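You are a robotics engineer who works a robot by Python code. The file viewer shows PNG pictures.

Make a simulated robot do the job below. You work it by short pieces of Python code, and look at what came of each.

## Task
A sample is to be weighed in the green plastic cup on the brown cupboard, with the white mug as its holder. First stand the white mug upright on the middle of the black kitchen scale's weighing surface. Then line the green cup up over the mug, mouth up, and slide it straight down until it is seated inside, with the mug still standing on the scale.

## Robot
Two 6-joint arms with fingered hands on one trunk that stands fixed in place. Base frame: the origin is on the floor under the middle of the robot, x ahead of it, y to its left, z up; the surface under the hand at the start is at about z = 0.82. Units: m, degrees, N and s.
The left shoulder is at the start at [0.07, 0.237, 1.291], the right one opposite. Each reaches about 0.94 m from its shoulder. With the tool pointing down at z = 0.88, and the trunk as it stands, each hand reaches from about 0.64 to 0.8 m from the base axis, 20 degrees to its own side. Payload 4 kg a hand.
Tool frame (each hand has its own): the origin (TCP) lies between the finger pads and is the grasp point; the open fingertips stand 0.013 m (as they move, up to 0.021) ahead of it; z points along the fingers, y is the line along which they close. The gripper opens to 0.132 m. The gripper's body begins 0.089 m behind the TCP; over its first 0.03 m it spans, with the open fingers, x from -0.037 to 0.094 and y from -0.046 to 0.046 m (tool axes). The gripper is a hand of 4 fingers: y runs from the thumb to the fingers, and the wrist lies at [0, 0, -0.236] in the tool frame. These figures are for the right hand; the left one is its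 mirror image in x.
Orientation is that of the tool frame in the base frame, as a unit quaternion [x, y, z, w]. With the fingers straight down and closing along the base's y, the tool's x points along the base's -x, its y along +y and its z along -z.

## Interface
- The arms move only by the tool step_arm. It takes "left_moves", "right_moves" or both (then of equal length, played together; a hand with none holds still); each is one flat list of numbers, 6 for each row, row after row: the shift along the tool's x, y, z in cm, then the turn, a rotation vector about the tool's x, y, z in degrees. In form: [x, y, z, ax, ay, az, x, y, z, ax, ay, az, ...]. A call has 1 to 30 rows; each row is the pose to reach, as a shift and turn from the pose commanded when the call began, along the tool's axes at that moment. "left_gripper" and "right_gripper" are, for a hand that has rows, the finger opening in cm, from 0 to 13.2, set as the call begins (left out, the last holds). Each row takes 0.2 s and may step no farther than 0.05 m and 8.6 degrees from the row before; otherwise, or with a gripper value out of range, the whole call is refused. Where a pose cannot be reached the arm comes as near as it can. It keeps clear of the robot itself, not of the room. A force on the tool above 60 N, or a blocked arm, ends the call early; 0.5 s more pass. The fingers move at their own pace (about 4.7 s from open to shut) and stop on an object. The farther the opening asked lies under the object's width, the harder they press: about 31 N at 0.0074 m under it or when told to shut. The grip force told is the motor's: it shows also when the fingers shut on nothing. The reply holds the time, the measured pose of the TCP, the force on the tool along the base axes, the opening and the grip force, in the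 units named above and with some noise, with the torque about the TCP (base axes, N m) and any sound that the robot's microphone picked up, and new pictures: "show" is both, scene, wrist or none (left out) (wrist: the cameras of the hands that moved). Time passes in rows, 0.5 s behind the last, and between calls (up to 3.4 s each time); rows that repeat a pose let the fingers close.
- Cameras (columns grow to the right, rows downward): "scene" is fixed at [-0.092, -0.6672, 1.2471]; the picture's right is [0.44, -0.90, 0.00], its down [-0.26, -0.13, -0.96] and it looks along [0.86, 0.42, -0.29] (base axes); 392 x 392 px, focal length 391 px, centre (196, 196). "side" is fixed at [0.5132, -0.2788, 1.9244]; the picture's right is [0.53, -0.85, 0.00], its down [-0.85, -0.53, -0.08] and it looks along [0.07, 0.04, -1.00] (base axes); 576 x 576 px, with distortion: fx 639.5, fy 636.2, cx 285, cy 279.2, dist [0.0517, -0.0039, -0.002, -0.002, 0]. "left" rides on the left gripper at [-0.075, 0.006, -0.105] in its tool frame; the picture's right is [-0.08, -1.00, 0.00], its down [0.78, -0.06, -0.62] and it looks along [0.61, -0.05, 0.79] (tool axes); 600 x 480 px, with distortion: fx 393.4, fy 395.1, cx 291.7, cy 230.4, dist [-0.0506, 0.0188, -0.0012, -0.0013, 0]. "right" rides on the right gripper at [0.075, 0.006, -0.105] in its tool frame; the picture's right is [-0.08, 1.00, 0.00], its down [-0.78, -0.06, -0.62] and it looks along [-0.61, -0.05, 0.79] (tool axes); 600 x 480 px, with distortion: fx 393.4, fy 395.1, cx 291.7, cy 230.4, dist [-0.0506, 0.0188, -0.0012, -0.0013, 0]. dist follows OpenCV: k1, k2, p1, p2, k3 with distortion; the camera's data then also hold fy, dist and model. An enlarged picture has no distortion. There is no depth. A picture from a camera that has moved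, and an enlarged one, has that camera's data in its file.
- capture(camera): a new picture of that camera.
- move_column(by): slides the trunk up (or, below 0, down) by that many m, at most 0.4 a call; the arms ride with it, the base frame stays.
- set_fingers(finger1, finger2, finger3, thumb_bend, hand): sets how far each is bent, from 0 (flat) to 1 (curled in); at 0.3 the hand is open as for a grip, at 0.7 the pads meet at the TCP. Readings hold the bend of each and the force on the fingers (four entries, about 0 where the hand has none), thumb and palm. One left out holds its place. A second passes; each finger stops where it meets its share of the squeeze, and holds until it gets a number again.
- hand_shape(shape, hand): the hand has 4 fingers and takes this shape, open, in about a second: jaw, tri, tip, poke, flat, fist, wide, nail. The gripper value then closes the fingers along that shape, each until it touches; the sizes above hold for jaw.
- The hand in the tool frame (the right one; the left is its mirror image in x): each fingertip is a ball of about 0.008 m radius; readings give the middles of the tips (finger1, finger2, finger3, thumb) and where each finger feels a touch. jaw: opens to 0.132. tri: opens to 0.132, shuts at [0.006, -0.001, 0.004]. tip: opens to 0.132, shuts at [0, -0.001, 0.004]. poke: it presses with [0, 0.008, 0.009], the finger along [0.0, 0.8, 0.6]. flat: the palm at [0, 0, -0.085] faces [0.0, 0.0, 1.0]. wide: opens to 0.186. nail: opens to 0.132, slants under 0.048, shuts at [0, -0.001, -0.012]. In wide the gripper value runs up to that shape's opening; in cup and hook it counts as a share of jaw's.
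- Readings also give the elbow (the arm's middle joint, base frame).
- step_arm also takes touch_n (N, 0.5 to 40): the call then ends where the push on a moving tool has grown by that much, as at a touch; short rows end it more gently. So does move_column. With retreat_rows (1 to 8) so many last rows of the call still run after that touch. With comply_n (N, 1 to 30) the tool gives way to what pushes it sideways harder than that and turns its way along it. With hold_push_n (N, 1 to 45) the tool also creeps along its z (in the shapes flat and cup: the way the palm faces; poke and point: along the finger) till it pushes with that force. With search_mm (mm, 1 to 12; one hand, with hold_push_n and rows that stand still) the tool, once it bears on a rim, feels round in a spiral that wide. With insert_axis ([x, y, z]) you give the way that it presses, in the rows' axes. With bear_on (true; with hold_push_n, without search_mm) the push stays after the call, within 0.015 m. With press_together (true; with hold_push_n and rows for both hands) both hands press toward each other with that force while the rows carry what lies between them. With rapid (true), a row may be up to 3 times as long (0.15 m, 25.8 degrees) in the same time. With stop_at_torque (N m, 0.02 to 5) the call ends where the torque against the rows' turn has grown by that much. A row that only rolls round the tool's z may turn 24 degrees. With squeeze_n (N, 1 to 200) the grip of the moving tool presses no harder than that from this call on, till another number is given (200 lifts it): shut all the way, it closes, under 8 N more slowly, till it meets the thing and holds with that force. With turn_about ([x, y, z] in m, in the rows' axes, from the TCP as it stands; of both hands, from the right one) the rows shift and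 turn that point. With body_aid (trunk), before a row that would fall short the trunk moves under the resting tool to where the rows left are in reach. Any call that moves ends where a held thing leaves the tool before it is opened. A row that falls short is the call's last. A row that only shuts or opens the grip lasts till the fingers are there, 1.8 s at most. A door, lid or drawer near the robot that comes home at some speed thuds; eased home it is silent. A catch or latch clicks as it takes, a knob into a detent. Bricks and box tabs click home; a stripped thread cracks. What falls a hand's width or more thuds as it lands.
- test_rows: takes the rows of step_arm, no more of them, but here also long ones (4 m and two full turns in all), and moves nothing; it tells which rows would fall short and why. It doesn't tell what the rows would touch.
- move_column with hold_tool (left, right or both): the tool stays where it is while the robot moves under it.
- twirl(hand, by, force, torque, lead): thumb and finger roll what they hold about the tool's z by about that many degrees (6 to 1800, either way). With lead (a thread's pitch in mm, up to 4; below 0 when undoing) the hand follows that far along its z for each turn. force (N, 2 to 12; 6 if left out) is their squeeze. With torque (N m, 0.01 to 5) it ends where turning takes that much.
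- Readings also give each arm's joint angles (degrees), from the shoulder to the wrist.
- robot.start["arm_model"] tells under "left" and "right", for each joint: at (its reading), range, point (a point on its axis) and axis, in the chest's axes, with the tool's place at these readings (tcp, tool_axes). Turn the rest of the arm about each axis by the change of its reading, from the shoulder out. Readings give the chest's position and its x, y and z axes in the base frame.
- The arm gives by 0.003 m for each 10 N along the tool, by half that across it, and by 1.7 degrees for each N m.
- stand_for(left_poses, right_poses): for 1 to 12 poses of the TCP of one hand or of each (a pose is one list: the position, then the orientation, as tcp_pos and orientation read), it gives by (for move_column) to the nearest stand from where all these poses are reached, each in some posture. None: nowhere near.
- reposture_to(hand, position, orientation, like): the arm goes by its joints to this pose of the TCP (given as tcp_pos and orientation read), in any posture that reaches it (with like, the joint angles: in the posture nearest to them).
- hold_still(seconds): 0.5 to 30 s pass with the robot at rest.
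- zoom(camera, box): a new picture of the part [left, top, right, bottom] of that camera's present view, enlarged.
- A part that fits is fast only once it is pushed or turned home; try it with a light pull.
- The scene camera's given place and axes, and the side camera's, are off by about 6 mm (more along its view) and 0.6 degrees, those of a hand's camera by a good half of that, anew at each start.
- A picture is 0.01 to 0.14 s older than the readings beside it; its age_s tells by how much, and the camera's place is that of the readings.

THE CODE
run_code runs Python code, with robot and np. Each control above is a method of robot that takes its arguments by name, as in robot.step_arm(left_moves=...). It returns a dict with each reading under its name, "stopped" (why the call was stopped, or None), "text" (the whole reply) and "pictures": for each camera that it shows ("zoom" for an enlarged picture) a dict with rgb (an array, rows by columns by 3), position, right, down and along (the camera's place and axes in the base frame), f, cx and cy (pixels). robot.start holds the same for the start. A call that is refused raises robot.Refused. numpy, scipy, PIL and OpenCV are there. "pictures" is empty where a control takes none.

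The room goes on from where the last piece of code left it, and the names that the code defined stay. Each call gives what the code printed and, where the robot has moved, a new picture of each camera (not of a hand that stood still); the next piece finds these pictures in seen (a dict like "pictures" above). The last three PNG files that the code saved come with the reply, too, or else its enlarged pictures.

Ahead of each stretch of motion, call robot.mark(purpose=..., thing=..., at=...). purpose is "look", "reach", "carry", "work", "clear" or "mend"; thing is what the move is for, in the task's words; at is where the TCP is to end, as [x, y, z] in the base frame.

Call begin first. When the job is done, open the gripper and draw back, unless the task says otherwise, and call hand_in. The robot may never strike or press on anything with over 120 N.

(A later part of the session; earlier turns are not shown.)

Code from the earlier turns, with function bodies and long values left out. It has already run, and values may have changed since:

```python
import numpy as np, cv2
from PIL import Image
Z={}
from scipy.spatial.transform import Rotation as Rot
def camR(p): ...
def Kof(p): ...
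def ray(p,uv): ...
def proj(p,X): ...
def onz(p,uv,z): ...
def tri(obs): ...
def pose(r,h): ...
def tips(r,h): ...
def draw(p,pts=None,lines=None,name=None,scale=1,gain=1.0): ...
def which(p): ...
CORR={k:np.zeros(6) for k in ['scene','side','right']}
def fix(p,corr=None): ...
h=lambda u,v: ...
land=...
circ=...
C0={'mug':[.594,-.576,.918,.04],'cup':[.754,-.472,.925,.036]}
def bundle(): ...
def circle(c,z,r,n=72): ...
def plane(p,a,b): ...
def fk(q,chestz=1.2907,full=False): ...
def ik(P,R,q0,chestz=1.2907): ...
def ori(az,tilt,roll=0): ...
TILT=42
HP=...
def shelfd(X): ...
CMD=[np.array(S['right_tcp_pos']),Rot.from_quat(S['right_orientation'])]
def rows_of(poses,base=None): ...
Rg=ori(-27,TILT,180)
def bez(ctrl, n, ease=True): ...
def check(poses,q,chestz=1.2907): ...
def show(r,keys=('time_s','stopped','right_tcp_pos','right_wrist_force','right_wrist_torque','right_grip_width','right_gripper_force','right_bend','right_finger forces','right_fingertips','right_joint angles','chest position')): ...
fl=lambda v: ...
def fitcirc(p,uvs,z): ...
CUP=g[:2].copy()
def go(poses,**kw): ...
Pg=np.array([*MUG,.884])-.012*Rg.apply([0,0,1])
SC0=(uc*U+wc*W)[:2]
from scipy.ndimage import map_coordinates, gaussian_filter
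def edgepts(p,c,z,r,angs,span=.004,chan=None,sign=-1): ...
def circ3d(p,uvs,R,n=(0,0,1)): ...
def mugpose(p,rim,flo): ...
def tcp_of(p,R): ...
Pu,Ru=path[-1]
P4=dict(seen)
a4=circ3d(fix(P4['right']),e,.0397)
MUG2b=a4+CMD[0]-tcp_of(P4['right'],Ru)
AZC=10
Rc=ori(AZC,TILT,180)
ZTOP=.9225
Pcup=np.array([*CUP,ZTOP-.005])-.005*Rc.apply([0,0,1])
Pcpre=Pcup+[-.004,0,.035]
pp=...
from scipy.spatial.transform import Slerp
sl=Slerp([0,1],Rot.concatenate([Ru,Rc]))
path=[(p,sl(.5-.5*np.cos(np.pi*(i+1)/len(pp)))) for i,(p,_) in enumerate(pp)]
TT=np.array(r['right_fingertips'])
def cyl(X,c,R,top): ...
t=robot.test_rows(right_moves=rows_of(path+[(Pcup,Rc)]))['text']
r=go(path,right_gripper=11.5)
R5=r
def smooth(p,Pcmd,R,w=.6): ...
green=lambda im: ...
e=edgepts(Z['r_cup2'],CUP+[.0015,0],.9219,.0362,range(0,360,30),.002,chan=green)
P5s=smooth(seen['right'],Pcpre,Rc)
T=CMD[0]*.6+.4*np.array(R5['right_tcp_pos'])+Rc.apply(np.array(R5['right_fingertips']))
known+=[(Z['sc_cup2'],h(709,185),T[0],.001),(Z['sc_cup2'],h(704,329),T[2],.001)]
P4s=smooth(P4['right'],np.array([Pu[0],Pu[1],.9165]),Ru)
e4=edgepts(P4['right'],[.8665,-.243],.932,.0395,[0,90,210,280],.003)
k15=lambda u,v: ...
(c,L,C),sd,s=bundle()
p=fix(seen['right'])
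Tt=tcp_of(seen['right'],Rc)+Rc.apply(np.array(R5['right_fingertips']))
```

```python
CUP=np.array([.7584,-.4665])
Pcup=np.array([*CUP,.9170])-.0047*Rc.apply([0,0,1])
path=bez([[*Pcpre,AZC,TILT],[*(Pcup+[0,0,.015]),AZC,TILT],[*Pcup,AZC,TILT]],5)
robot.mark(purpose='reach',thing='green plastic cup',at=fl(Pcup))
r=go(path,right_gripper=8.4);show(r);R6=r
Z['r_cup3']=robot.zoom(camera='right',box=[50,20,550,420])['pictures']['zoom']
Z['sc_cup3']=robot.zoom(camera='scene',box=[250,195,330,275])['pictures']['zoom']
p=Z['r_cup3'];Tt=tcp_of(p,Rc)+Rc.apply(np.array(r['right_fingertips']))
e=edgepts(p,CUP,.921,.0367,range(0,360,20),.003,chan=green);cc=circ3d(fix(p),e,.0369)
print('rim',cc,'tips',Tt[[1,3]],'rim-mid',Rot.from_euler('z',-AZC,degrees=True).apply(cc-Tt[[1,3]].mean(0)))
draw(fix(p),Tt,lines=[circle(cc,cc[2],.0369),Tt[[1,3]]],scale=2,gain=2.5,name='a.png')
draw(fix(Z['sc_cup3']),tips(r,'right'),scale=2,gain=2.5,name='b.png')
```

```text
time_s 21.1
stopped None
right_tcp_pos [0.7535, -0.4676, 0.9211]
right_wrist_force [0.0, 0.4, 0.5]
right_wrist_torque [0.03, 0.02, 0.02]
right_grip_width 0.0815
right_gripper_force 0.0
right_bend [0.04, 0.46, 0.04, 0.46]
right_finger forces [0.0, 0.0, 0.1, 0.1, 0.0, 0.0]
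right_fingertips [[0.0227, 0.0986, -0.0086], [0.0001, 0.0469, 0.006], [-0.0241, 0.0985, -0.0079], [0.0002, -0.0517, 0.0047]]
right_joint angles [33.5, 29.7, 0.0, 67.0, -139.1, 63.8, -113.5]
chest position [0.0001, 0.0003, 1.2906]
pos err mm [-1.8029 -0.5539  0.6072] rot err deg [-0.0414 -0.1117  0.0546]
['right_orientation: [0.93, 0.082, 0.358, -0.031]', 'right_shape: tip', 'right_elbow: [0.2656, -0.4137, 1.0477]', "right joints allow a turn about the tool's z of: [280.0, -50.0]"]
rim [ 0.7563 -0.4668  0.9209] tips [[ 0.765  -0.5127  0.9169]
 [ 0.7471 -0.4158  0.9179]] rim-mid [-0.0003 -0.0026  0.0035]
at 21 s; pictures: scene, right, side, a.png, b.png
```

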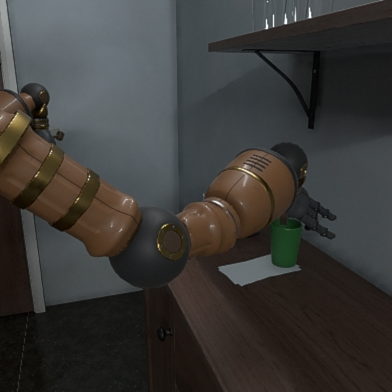

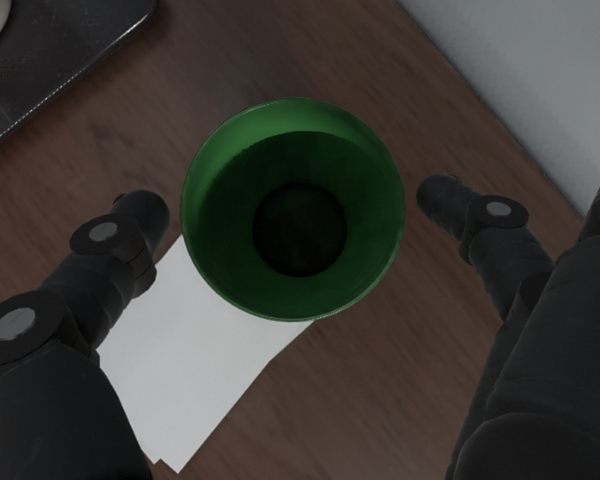

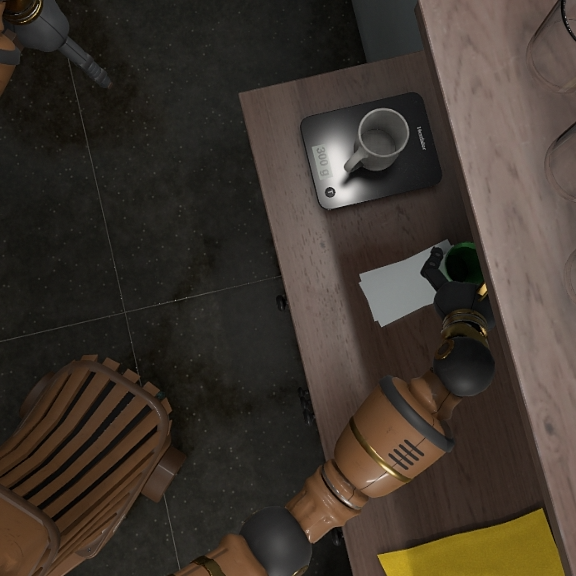

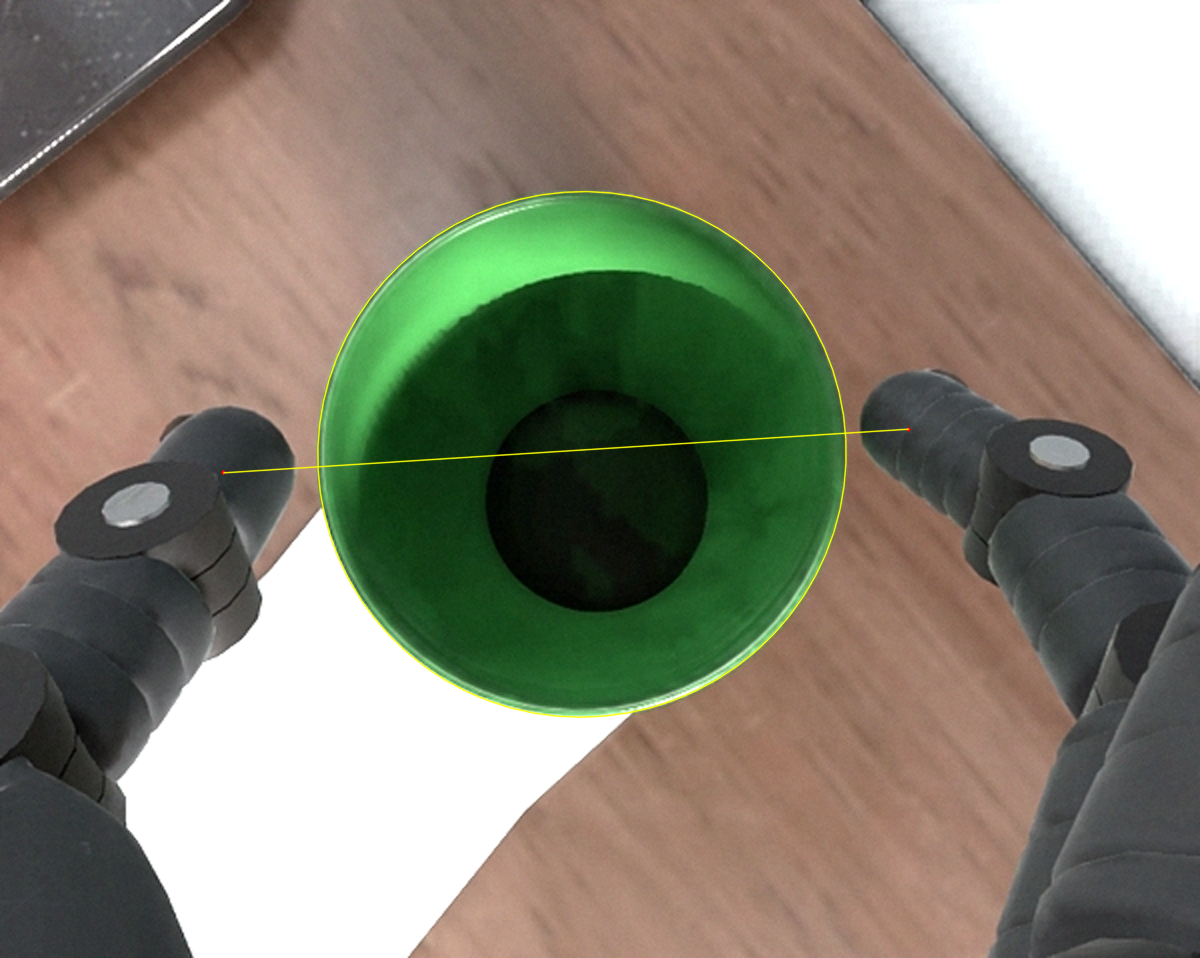

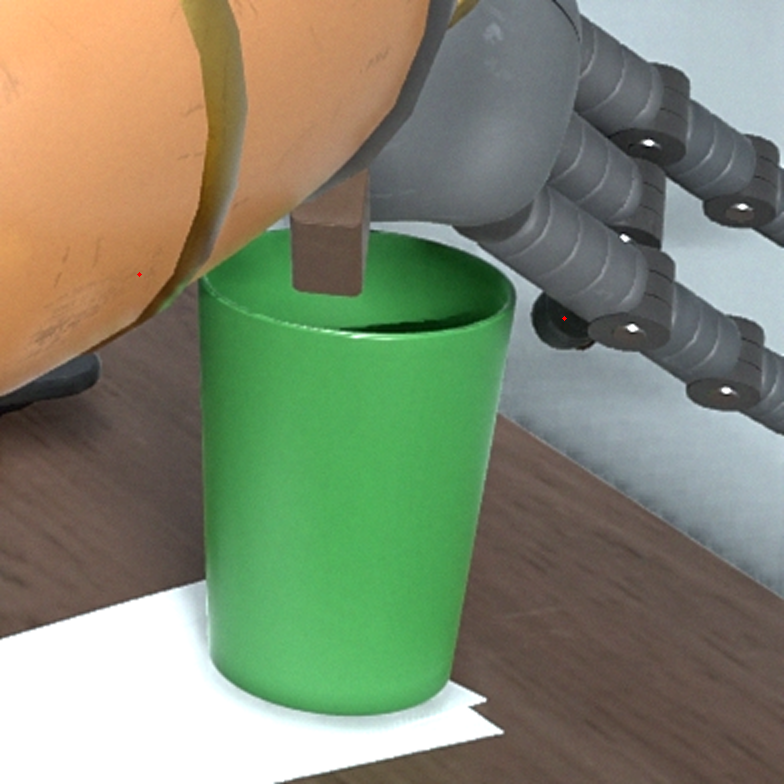

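```python
Pcup2=Pcup+[0,0,-.001]+Rc.apply([0,.0005,0])
r=go([(Pcup2,Rc)]*4,right_gripper=0,squeeze_n=6);show(r);R7=r
def cuppose(R,cguess,name=None):
    p=robot.zoom(camera='right',box=[50,20,550,420])['pictures']['zoom'];q=fix(p)
    Pt=tcp_of(p,R);c0=Pt+cguess
    for span in (.005,.002):
        e=edgepts(p,c0,c0[2],.0369,range(0,360,20),span,chan=green);c0=circ3d(q,e,.0369)
    if name: draw(q,lines=[circle(c0,c0[2],.0369),circle(c0,c0[2]-.0975,.0275)],scale=2,gain=2.5,name=name)
    return p,c0-Pt,e
p7,rel7,e7=cuppose(Rc,np.array([.003,0,.001]),'a.png');print(rel7)
```

```text
time_s 22.5
stopped None
right_tcp_pos [0.7542, -0.4678, 0.92]
right_wrist_force [0.4, 0.4, 0.0]
right_wrist_torque [0.0, 0.02, 0.04]
right_grip_width 0.0677
right_gripper_force 6.2
right_bend [0.06, 0.51, 0.07, 0.48]
right_finger forces [0.0, 4.0, 0.0, 0.0, 3.8, 0.0]
right_fingertips [[0.0224, 0.098, -0.0089], [0.0002, 0.0396, 0.0056], [-0.0226, 0.0971, -0.0065], [0.0007, -0.0464, 0.0045]]
right_joint angles [33.5, 29.7, 0.0, 66.8, -139.1, 63.6, -113.6]
chest position [0.0002, 0.0003, 1.2906]
pos err mm [-1.1897 -0.2615  0.5072] rot err deg [-0.0414 -0.1117  0.0546]
['right_orientation: [0.93, 0.082, 0.358, -0.031]', 'right_mean force: [0.19, -0.24, 0.22]', 'right_shape: tip', 'right_touch: [-, [0.0001, 0.0342, 0.0033], -, [0.001, -0.0383, 0.0037]]', 'right_elbow: [0.2656, -0.4137, 1.0477]', "right joints allow a turn about the tool's z of: [280.0, -50.0]"]
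[0.0022 0.0023 0.0006]
at 22 s; pictures: scene, right, side, a.png
```

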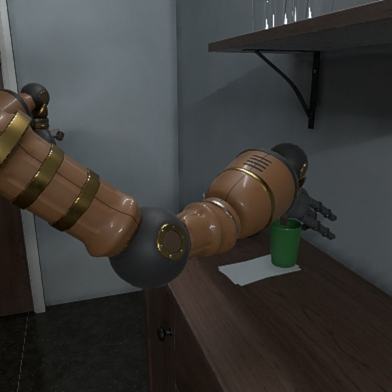

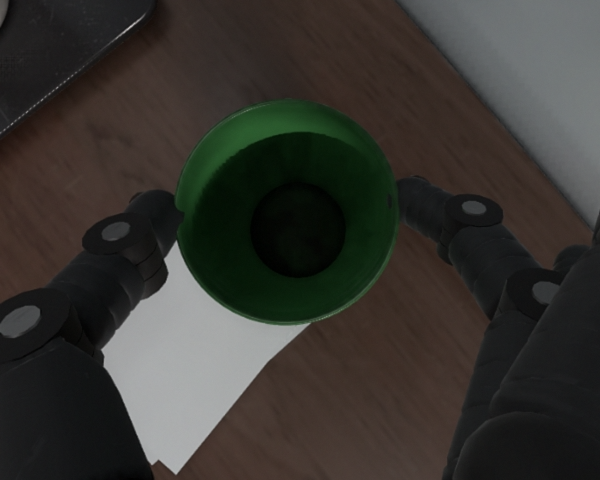

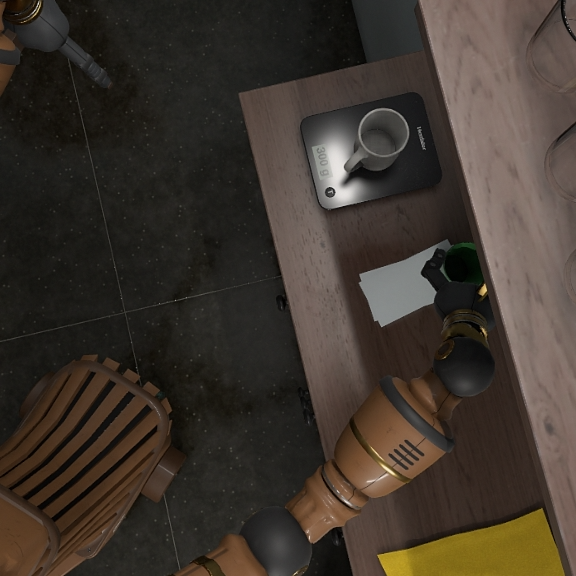

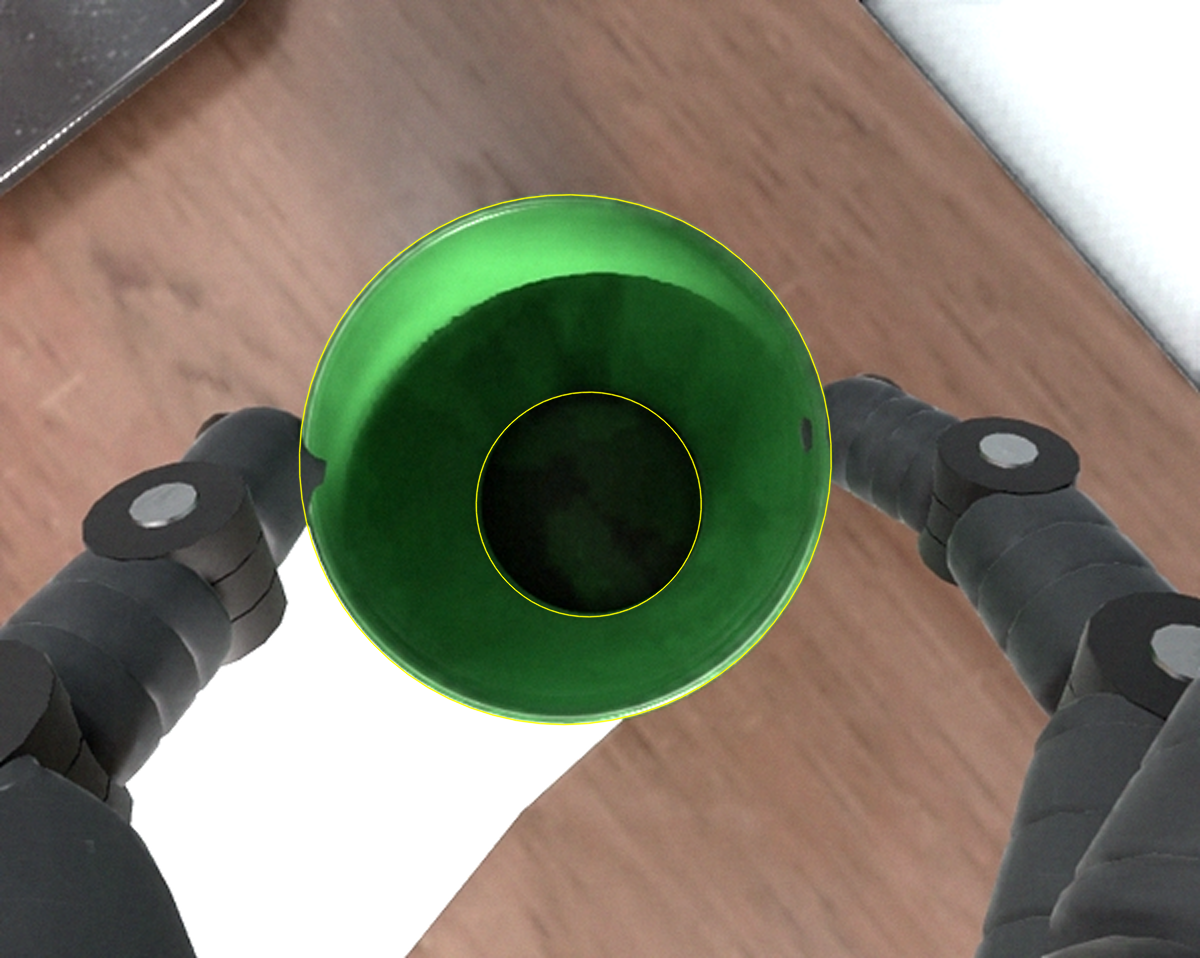

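```python
AZI=24;Ri=ori(AZI,TILT,180)
MUG2=np.array([.8666,-.2436]);ZM=.9335   # mug's top
rel_tool=Rc.inv().apply(rel7)
Pover=np.array([*MUG2,ZM+.015+.1005])-Ri.apply(rel_tool);print(Pover)
robot.mark(purpose='carry',thing='green plastic cup',at=fl(Pover))
r=go([(Pcup2+[0,0,d],Rc) for d in (.004,.012,.022,.032)]);show(r)
p8,rel8,e8=cuppose(Rc,rel7,'a.png');print(rel8,rel8-rel7)
```

```text
[ 0.865  -0.2464  1.0484]
time_s 23.9
stopped None
right_tcp_pos [0.754, -0.4679, 0.9523]
right_wrist_force [0.1, -0.1, -1.3]
right_wrist_torque [-0.01, -0.02, 0.01]
right_grip_width 0.0762
right_gripper_force 5.7
right_bend [0.23, 0.51, 0.26, 0.45]
right_finger forces [0.0, 6.0, 0.1, 0.0, 6.0, 0.0]
right_fingertips [[0.0229, 0.0816, 0.0037], [0.0002, 0.0396, 0.0056], [-0.023, 0.0781, 0.003], [-0.0002, -0.0448, 0.004]]
right_joint angles [34.8, 30.7, 0.0, 69.9, -139.2, 67.4, -111.4]
chest position [0.0003, 0.0002, 1.2906]
pos err mm [-1.3897 -0.3615  0.8072] rot err deg [-0.0414 -0.1117  0.0546]
['right_orientation: [0.93, 0.082, 0.358, -0.031]', 'right_shape: tip', 'right_touch: [-, [0.0, 0.0335, 0.0036], -, [0.0014, -0.0379, 0.0034]]', 'right_elbow: [0.274, -0.4192, 1.056]', "right joints allow a turn about the tool's z of: [280.0, -60.0]"]
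[0.0023 0.0018 0.0001] [ 0.0001 -0.0005 -0.0005]
at 24 s; pictures: scene, right, side, a.png
```

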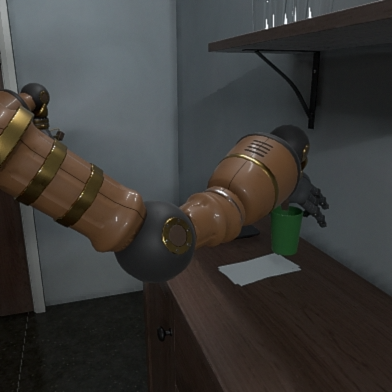

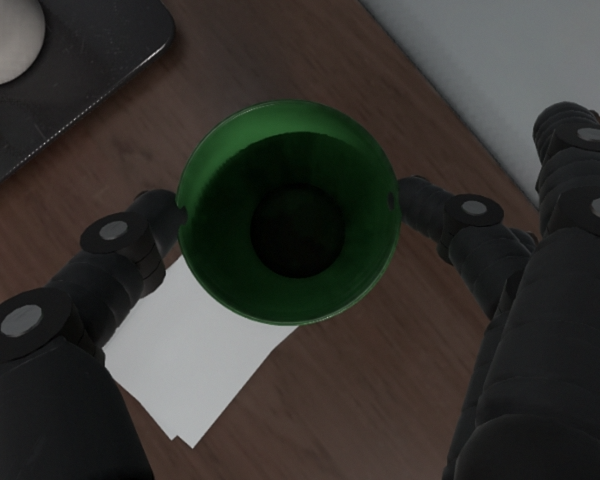

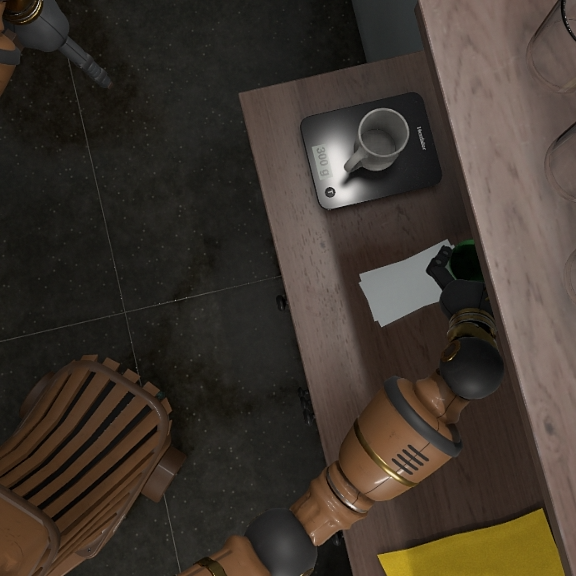

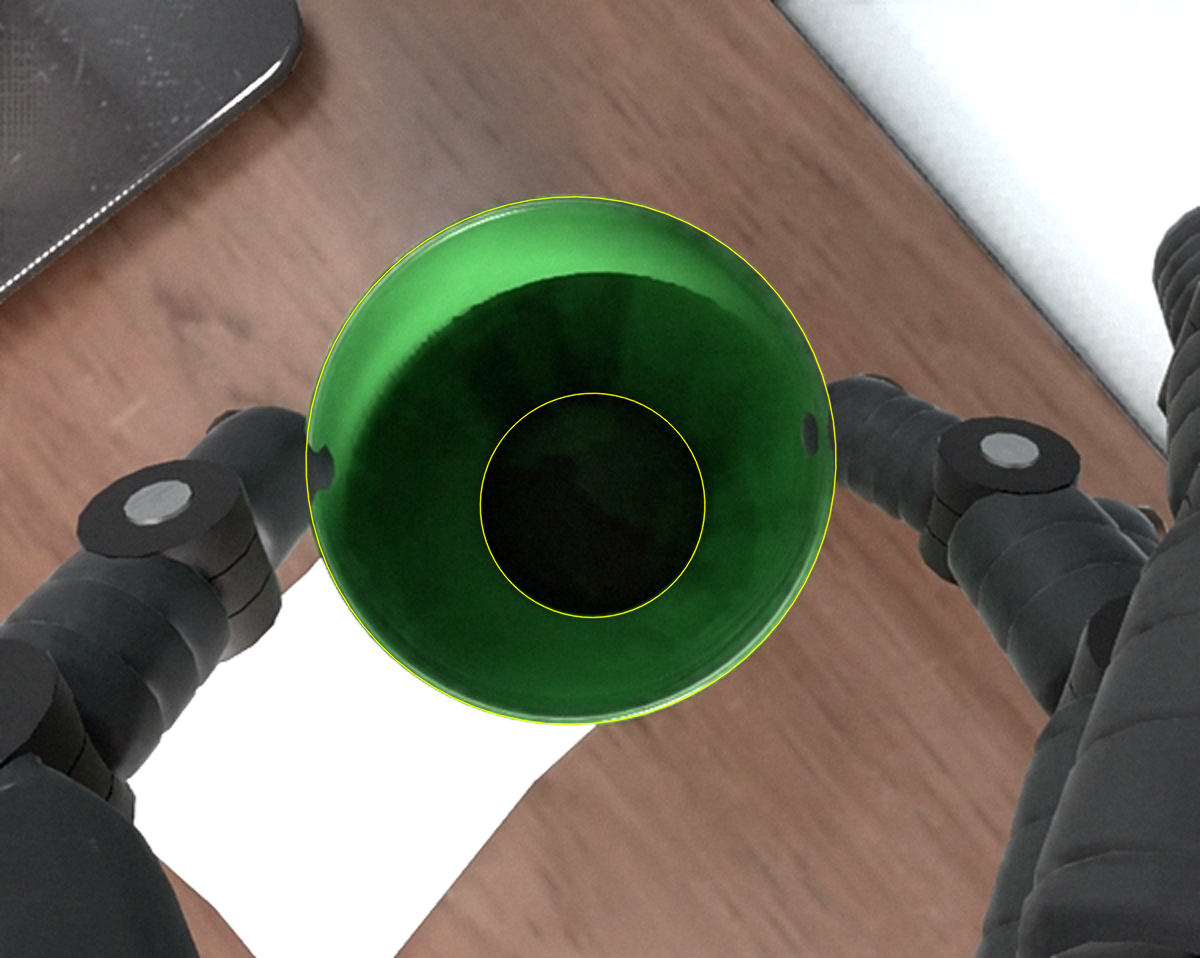

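```python
c1=robot.capture(camera='right');print(c1['text'][:300], list(c1.keys()))
d=np.abs(gaussian_filter(c1['pictures']['right']['rgb'].astype(float),(1,1,0))-gaussian_filter(seen['right']['rgb'].astype(float),(1,1,0)))
Image.fromarray(np.hstack([draw(c1['pictures']['right'],gain=2),np.clip(d*8,0,255).astype(np.uint8)])).save('a.png')
print(proj(fix(c1['pictures']['right']),tips(r,'right')))
```

```text
taken ['stopped', 'text', 'taken', 'pictures']
[[563.14   133.788 ]
 [409.6803 203.2949]
 [510.6932 254.6367]
 [158.1029 221.9102]]
at 24 s; pictures: a.png
```

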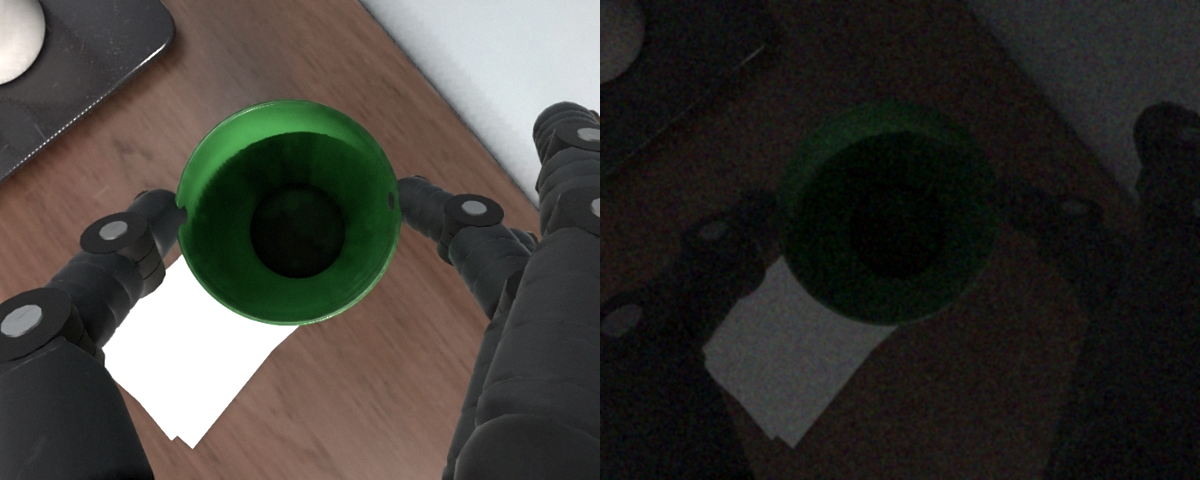

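```python
r=robot.hold_still(seconds=0.5);show(r)
```

```text
time_s 24.4
stopped None
right_tcp_pos [0.754, -0.4678, 0.9522]
right_wrist_force [0.4, 0.1, -0.6]
right_wrist_torque [0.04, 0.01, 0.01]
right_grip_width 0.0785
right_gripper_force 5.7
right_bend [0.26, 0.51, 0.26, 0.43]
right_finger forces [0.1, 6.0, 0.0, 0.1, 6.0, 0.0]
right_fingertips [[0.0226, 0.0778, 0.0032], [0.0002, 0.0396, 0.0056], [-0.023, 0.0781, 0.003], [-0.0002, -0.0448, 0.004]]
right_joint angles [34.8, 30.7, 0.0, 69.9, -139.2, 67.4, -111.4]
chest position [0.0003, 0.0002, 1.2906]
pos err mm [-1.3897 -0.2615  0.7072] rot err deg [-0.0414 -0.1117  0.0546]
['right_orientation: [0.93, 0.082, 0.358, -0.031]', 'right_mean force: [-0.47, -0.17, -0.67]', 'right_shape: tip', 'right_touch: [-, [-0.0001, 0.034, 0.0037], -, [0.0014, -0.0378, 0.0046]]', 'right_elbow: [0.274, -0.4192, 1.056]']
at 24 s; pictures: scene, side
```

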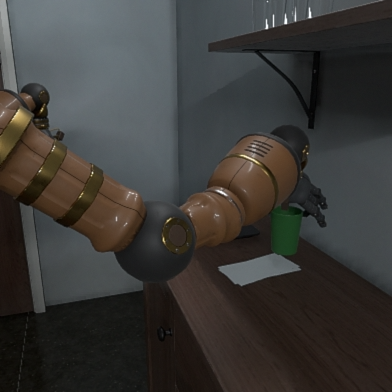

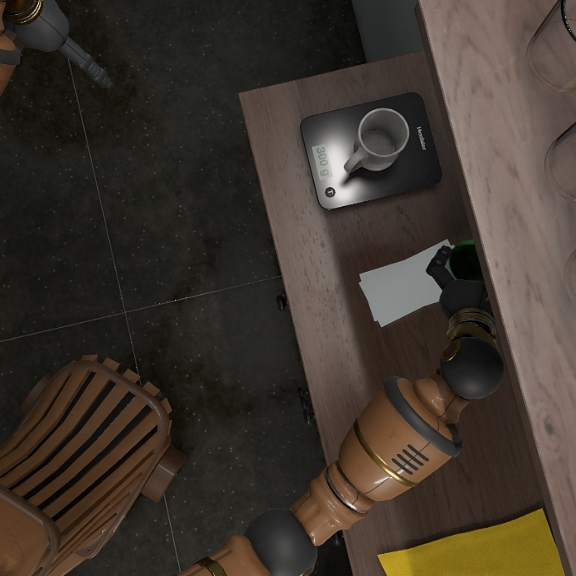

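```python
rel_tool=Rc.inv().apply(rel8)
Pover=np.array([*MUG2,ZM+.014+.1005])-Ri.apply(rel_tool)+[.0007,.0005,0]
A=CMD[0]
path=bez([[*A,AZC,TILT],[A[0]+.008,A[1]+.018,1.015,AZC+1,TILT],[.80,-.375,1.06,17,TILT],[.85,-.278,1.06,AZI,TILT],[*Pover,AZI,TILT]],15)
check(path+[(Pover-[0,0,.06],Ri),(Pover-[0,0,.11],Ri)],r['right_joint angles'])
print([(round(np.linalg.norm(p[:2]-MUG2),3),round(p[2]-.1005-ZM,3)) for p,_ in path])
print('hand to shelf',min(shelfd(p+R.apply(HP)).min() for p,R in path))
t=robot.test_rows(right_moves=rows_of(path+[(Pover-[0,0,.11],Ri)]))['text'];print(t)
if t.startswith('every row'):
    robot.mark(purpose='carry',thing='green plastic cup',at=fl(Pover))
    r=go(path);show(r);R9=r
    p9,rel9,e9=cuppose(Ri,Ri.apply(rel_tool),'a.png');print(rel9,Ri.apply(rel_tool))
    cc=CMD[0]+rel9
    Z['sc9']=robot.zoom(camera='scene',box=[170,145,265,240])['pictures']['zoom']
    Z['si9']=robot.zoom(camera='side',box=[330,65,445,180])['pictures']['zoom']
    LL=[circle(MUG2,.9315,.0398),circle(cc,cc[2],.0369),circle(cc,cc[2]-.099,.0288)]
    draw(fix(Z['sc9']),lines=LL,scale=2.5,gain=2,name='b.png');draw(fix(Z['si9']),lines=LL,scale=1.6,gain=2,name='c.png')
```

```text
[ 0.7565 -0.4652  0.9593] [  36.   30.    0.   70. -140.   68. -111.] e 0.0000 shelf 0.125 cupd 0.002
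[ 0.7584 -0.4609  0.9711] [  36.   30.    0.   71. -140.   70. -111.] e 0.0000 shelf 0.113 cupd 0.006
[ 0.7616 -0.454   0.986 ] [  38.   30.    0.   71. -141.   72. -110.] e 0.0000 shelf 0.098 cupd 0.013
[ 0.7667 -0.4434  1.0027] [  40.   29.    0.   72. -142.   74. -110.] e 0.0000 shelf 0.082 cupd 0.025
[ 0.7739 -0.4285  1.0191] [  42.   27.    0.   72. -143.   76. -110.] e 0.0000 shelf 0.065 cupd 0.041
[ 0.7834 -0.4093  1.033 ] [  44.   25.    0.   72. -144.   78. -111.] e 0.0000 shelf 0.051 cupd 0.062
[ 0.7944 -0.3872  1.0432] [  46.   23.    0.   70. -146.   79. -112.] e 0.0000 shelf 0.041 cupd 0.087
[ 0.8063 -0.3636  1.0502] [  49.   20.    0.   68. -148.   79. -113.] e 0.0000 shelf 0.034 cupd 0.113
[ 0.8182 -0.3401  1.0546] [  51.   17.    0.   66. -150.   79. -115.] e 0.0000 shelf 0.030 cupd 0.140
[ 0.8297 -0.3175  1.0568] [  53.   15.    0.   63. -151.   79. -116.] e 0.0000 shelf 0.028 cupd 0.165
[ 0.8402 -0.2967  1.0569] [  55.   12.    0.   60. -153.   78. -117.] e 0.0000 shelf 0.029 cupd 0.188
[ 0.8493 -0.2785  1.0555] [  57.   10.    0.   57. -154.   76. -118.] e 0.0000 shelf 0.031 cupd 0.209
[ 0.8567 -0.2636  1.0531] [  58.    9.    0.   54. -155.   75. -118.] e 0.0000 shelf 0.034 cupd 0.225
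[ 0.8621 -0.2525  1.0503] [  59.    8.    0.   52. -156.   74. -118.] e 0.0000 shelf 0.038 cupd 0.238
[ 0.8655 -0.2454  1.0479] [  59.    7.    0.   51. -157.   73. -118.] e 0.0000 shelf 0.041 cupd 0.246
[ 0.8655 -0.2454  0.9879] [  56.    7.    0.   47. -155.   66. -121.] e 0.0000 shelf 0.099 cupd 0.246
[ 0.8655 -0.2454  0.9379] [  55.    7.    0.   40. -154.   59. -124.] e 0.0000 shelf 0.148 cupd 0.246
[(np.float64(0.247), np.float64(-0.075)), (np.float64(0.243), np.float64(-0.063)), (np.float64(0.235), np.float64(-0.048)), (np.float64(0.223), np.float64(-0.031)), (np.float64(0.207), np.float64(-0.015)), (np.float64(0.185), np.float64(-0.001)), (np.float64(0.161), np.float64(0.009)), (np.float64(0.134), np.float64(0.016)), (np.float64(0.108), np.float64(0.021)), (np.float64(0.083), np.float64(0.023)), (np.float64(0.059), np.float64(0.023)), (np.float64(0.039), np.float64(0.022)), (np.float64(0.022), np.float64(0.019)), (np.float64(0.01), np.float64(0.016)), (np.float64(0.002), np.float64(0.014))]
hand to shelf 0.06723992520665556
every row is in reach
right fingertips at the last pose, as now bent (base frame): [[0.915, -0.309, 0.951], [0.885, -0.281, 0.934], [0.883, -0.323, 0.92], [0.849, -0.203, 0.935]]
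time_s 27.7
stopped None
right_tcp_pos [0.8665, -0.2463, 1.0474]
right_wrist_force [0.2, -0.4, -1.2]
right_wrist_torque [-0.03, 0.05, 0.0]
right_grip_width 0.0796
right_gripper_force 5.8
right_bend [0.26, 0.51, 0.26, 0.43]
right_finger forces [0.1, 5.7, 0.1, 0.0, 5.7, 0.0]
right_fingertips [[0.0226, 0.0778, 0.0032], [0.0002, 0.0396, 0.0056], [-0.023, 0.0781, 0.003], [0.0002, -0.0463, 0.0032]]
right_joint angles [59.0, 7.0, 0.0, 51.4, -156.5, 73.2, -117.9]
chest position [0.0005, 0.0006, 1.2906]
pos err mm [ 1.0198 -0.8739 -0.4803] rot err deg [0.0451 0.0608 0.0176]
['right_orientation: [0.913, 0.194, 0.35, -0.075]', 'right_shape: tip', 'right_touch: [-, [0.0, 0.0335, 0.0041], -, [0.0007, -0.038, 0.0042]]', 'right_elbow: [0.3913, -0.2805, 1.133]', "right joints allow a turn about the tool's z of: [290.0, -50.0]"]
[0.0009 0.0025 0.0008] [0.0018 0.0023 0.0001]
at 28 s; pictures: scene, right, side, a.png, b.png, c.png
```

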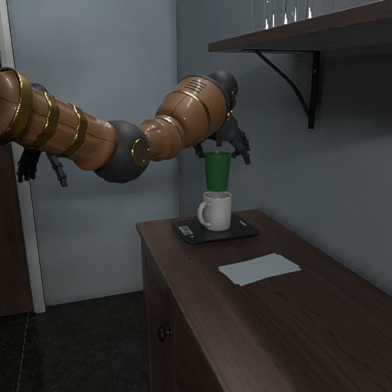

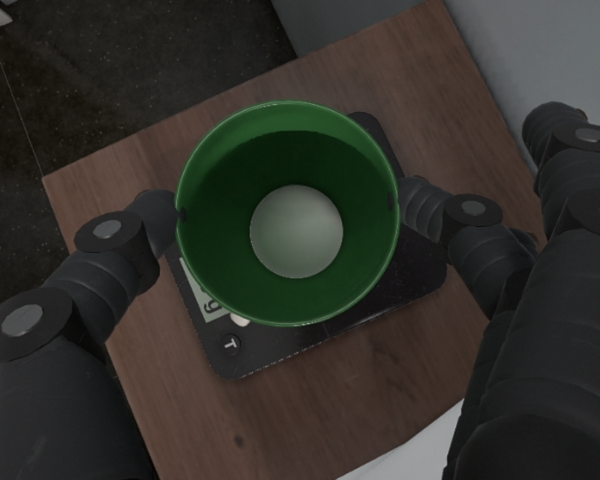

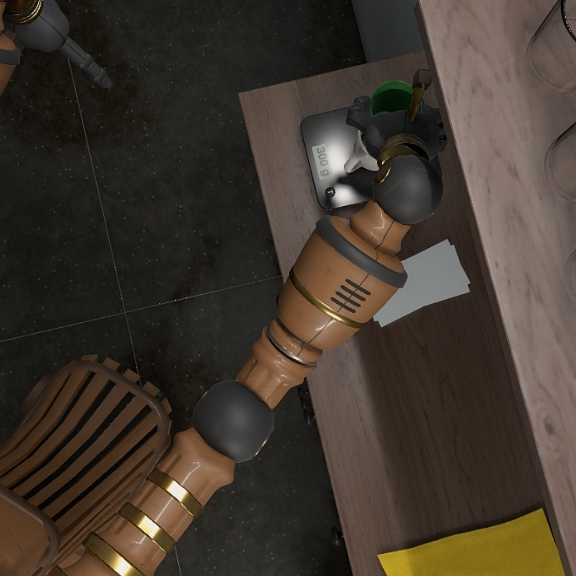

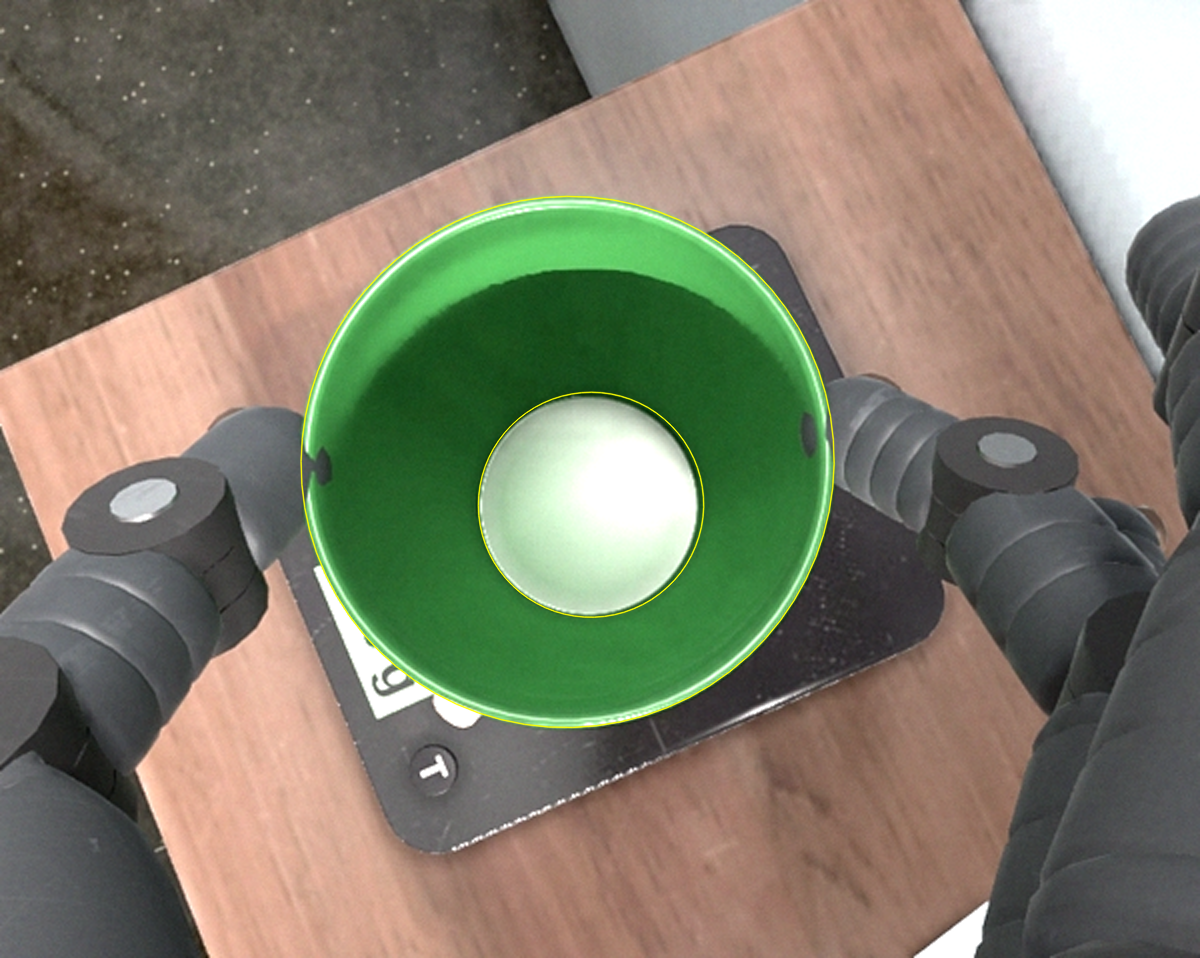

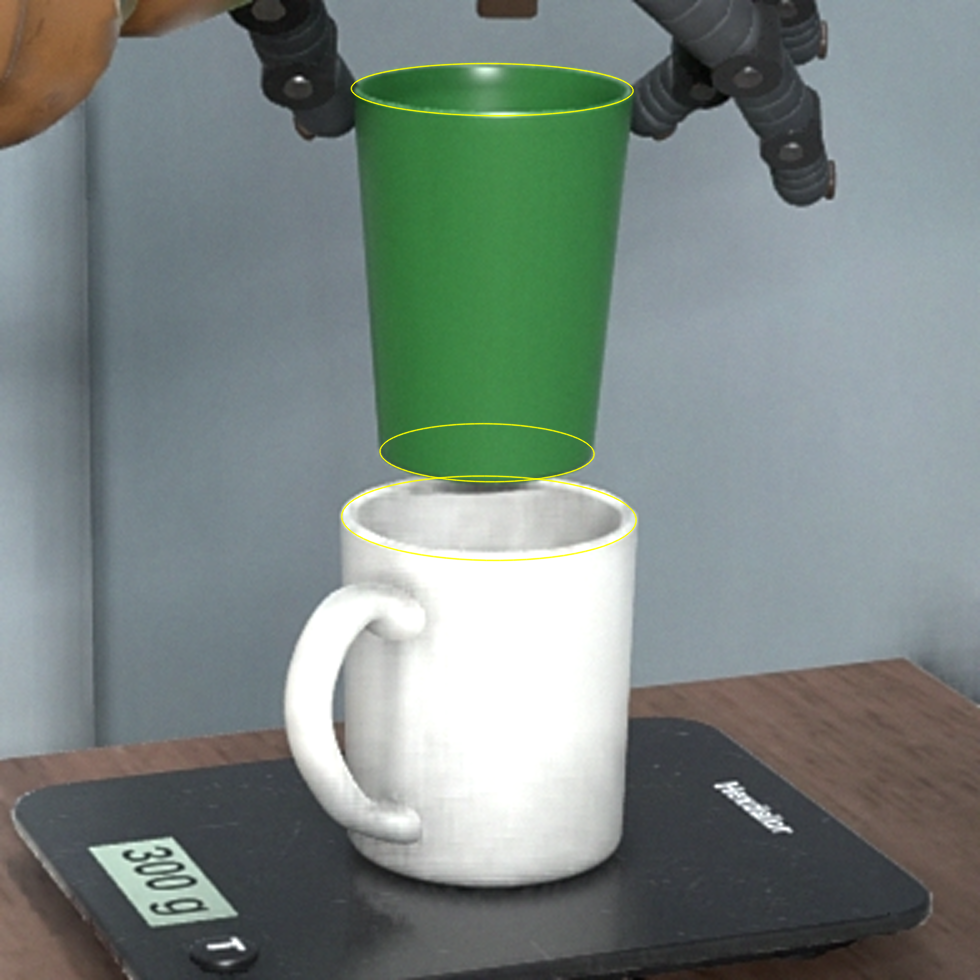

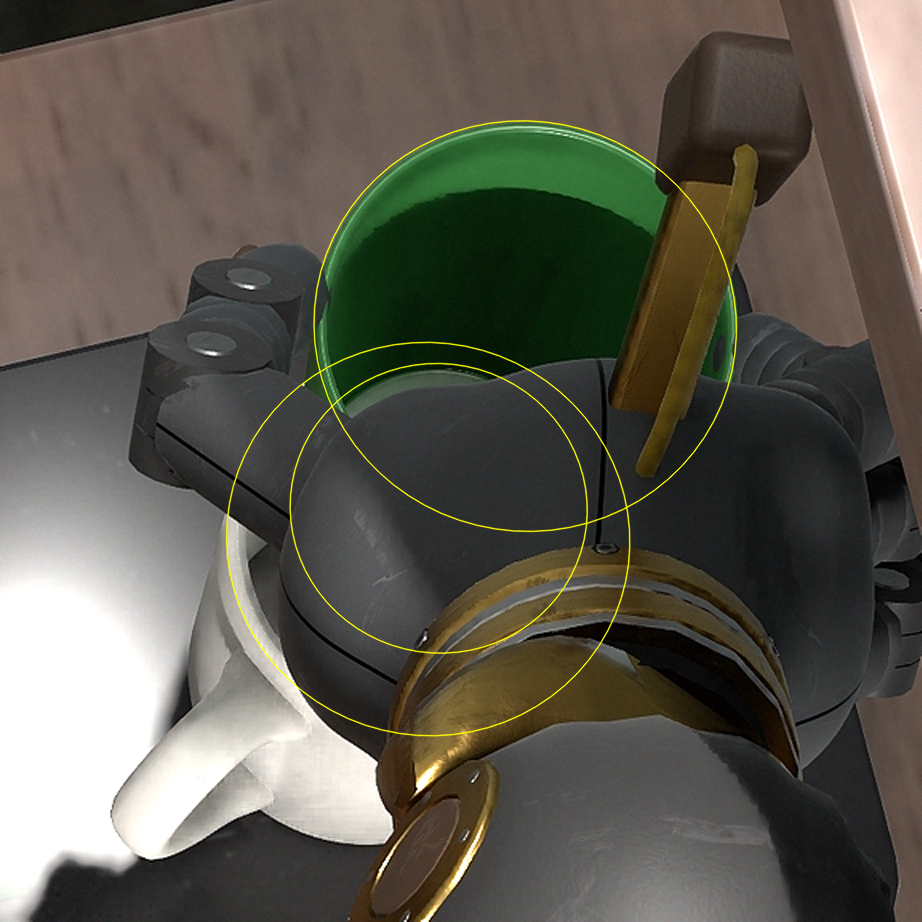

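```python
B=Pover+[.0004,-.0005,0]
ds=list(np.arange(.01,.0901,.01))+[.094,.097]+list(np.arange(.099,.1111,.0015))
robot.mark(purpose='work',thing='green plastic cup',at=fl(B-[0,0,.104]))
r=go([(B-[0,0,d],Ri) for d in ds],touch_n=3);show(r);R10=r
p10,rel10,e10=cuppose(Ri,rel9,'a.png');print(rel10,rel9)
Z['sc10']=robot.zoom(camera='scene',box=[174,172,249,247])['pictures']['zoom']
draw(fix(Z['sc10']),scale=2.5,gain=1.8,name='b.png')
```

```text
time_s 33.3
stopped stopped in row 16 (right hand): the force on the tool changed by as much as was asked; the commanded pose now lies on the row's line, as far along as the tool got
right_tcp_pos [0.8648, -0.2462, 0.9479]
right_wrist_force [-0.8, 0.2, 1.3]
right_wrist_torque [-0.01, -0.02, 0.02]
right_grip_width 0.0797
right_gripper_force 6.3
right_bend [0.26, 0.51, 0.26, 0.43]
right_finger forces [0.0, 6.1, 0.0, 0.0, 6.1, 0.0]
right_fingertips [[0.0226, 0.0778, 0.0032], [0.0002, 0.0396, 0.0056], [-0.023, 0.0781, 0.003], [-0.0003, -0.0443, 0.0034]]
right_joint angles [54.9, 6.7, 0.0, 42.2, -154.2, 60.8, -123.4]
chest position [-0.0002, 0.0004, 1.2906]
pos err mm [0. 0. 0.] rot err deg [ 0.1075 -0.0354 -0.0956]
['right_orientation: [0.913, 0.193, 0.351, -0.075]', 'right_shape: tip', 'right_touch: [-, [-0.0006, 0.0343, 0.0037], -, [0.0007, -0.0378, 0.0045]]', 'right_elbow: [0.3781, -0.2787, 1.1118]', "right joints allow a turn about the tool's z of: [290.0, -40.0]", "stopped in row 16 (right hand): the force on the tool changed by as much as was asked; the commanded pose now lies on the row's line, as far along as the tool got"]
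[0.0012 0.003  0.0014] [0.0009 0.0025 0.0008]
at 33 s; pictures: scene, right, side, a.png, b.png
```

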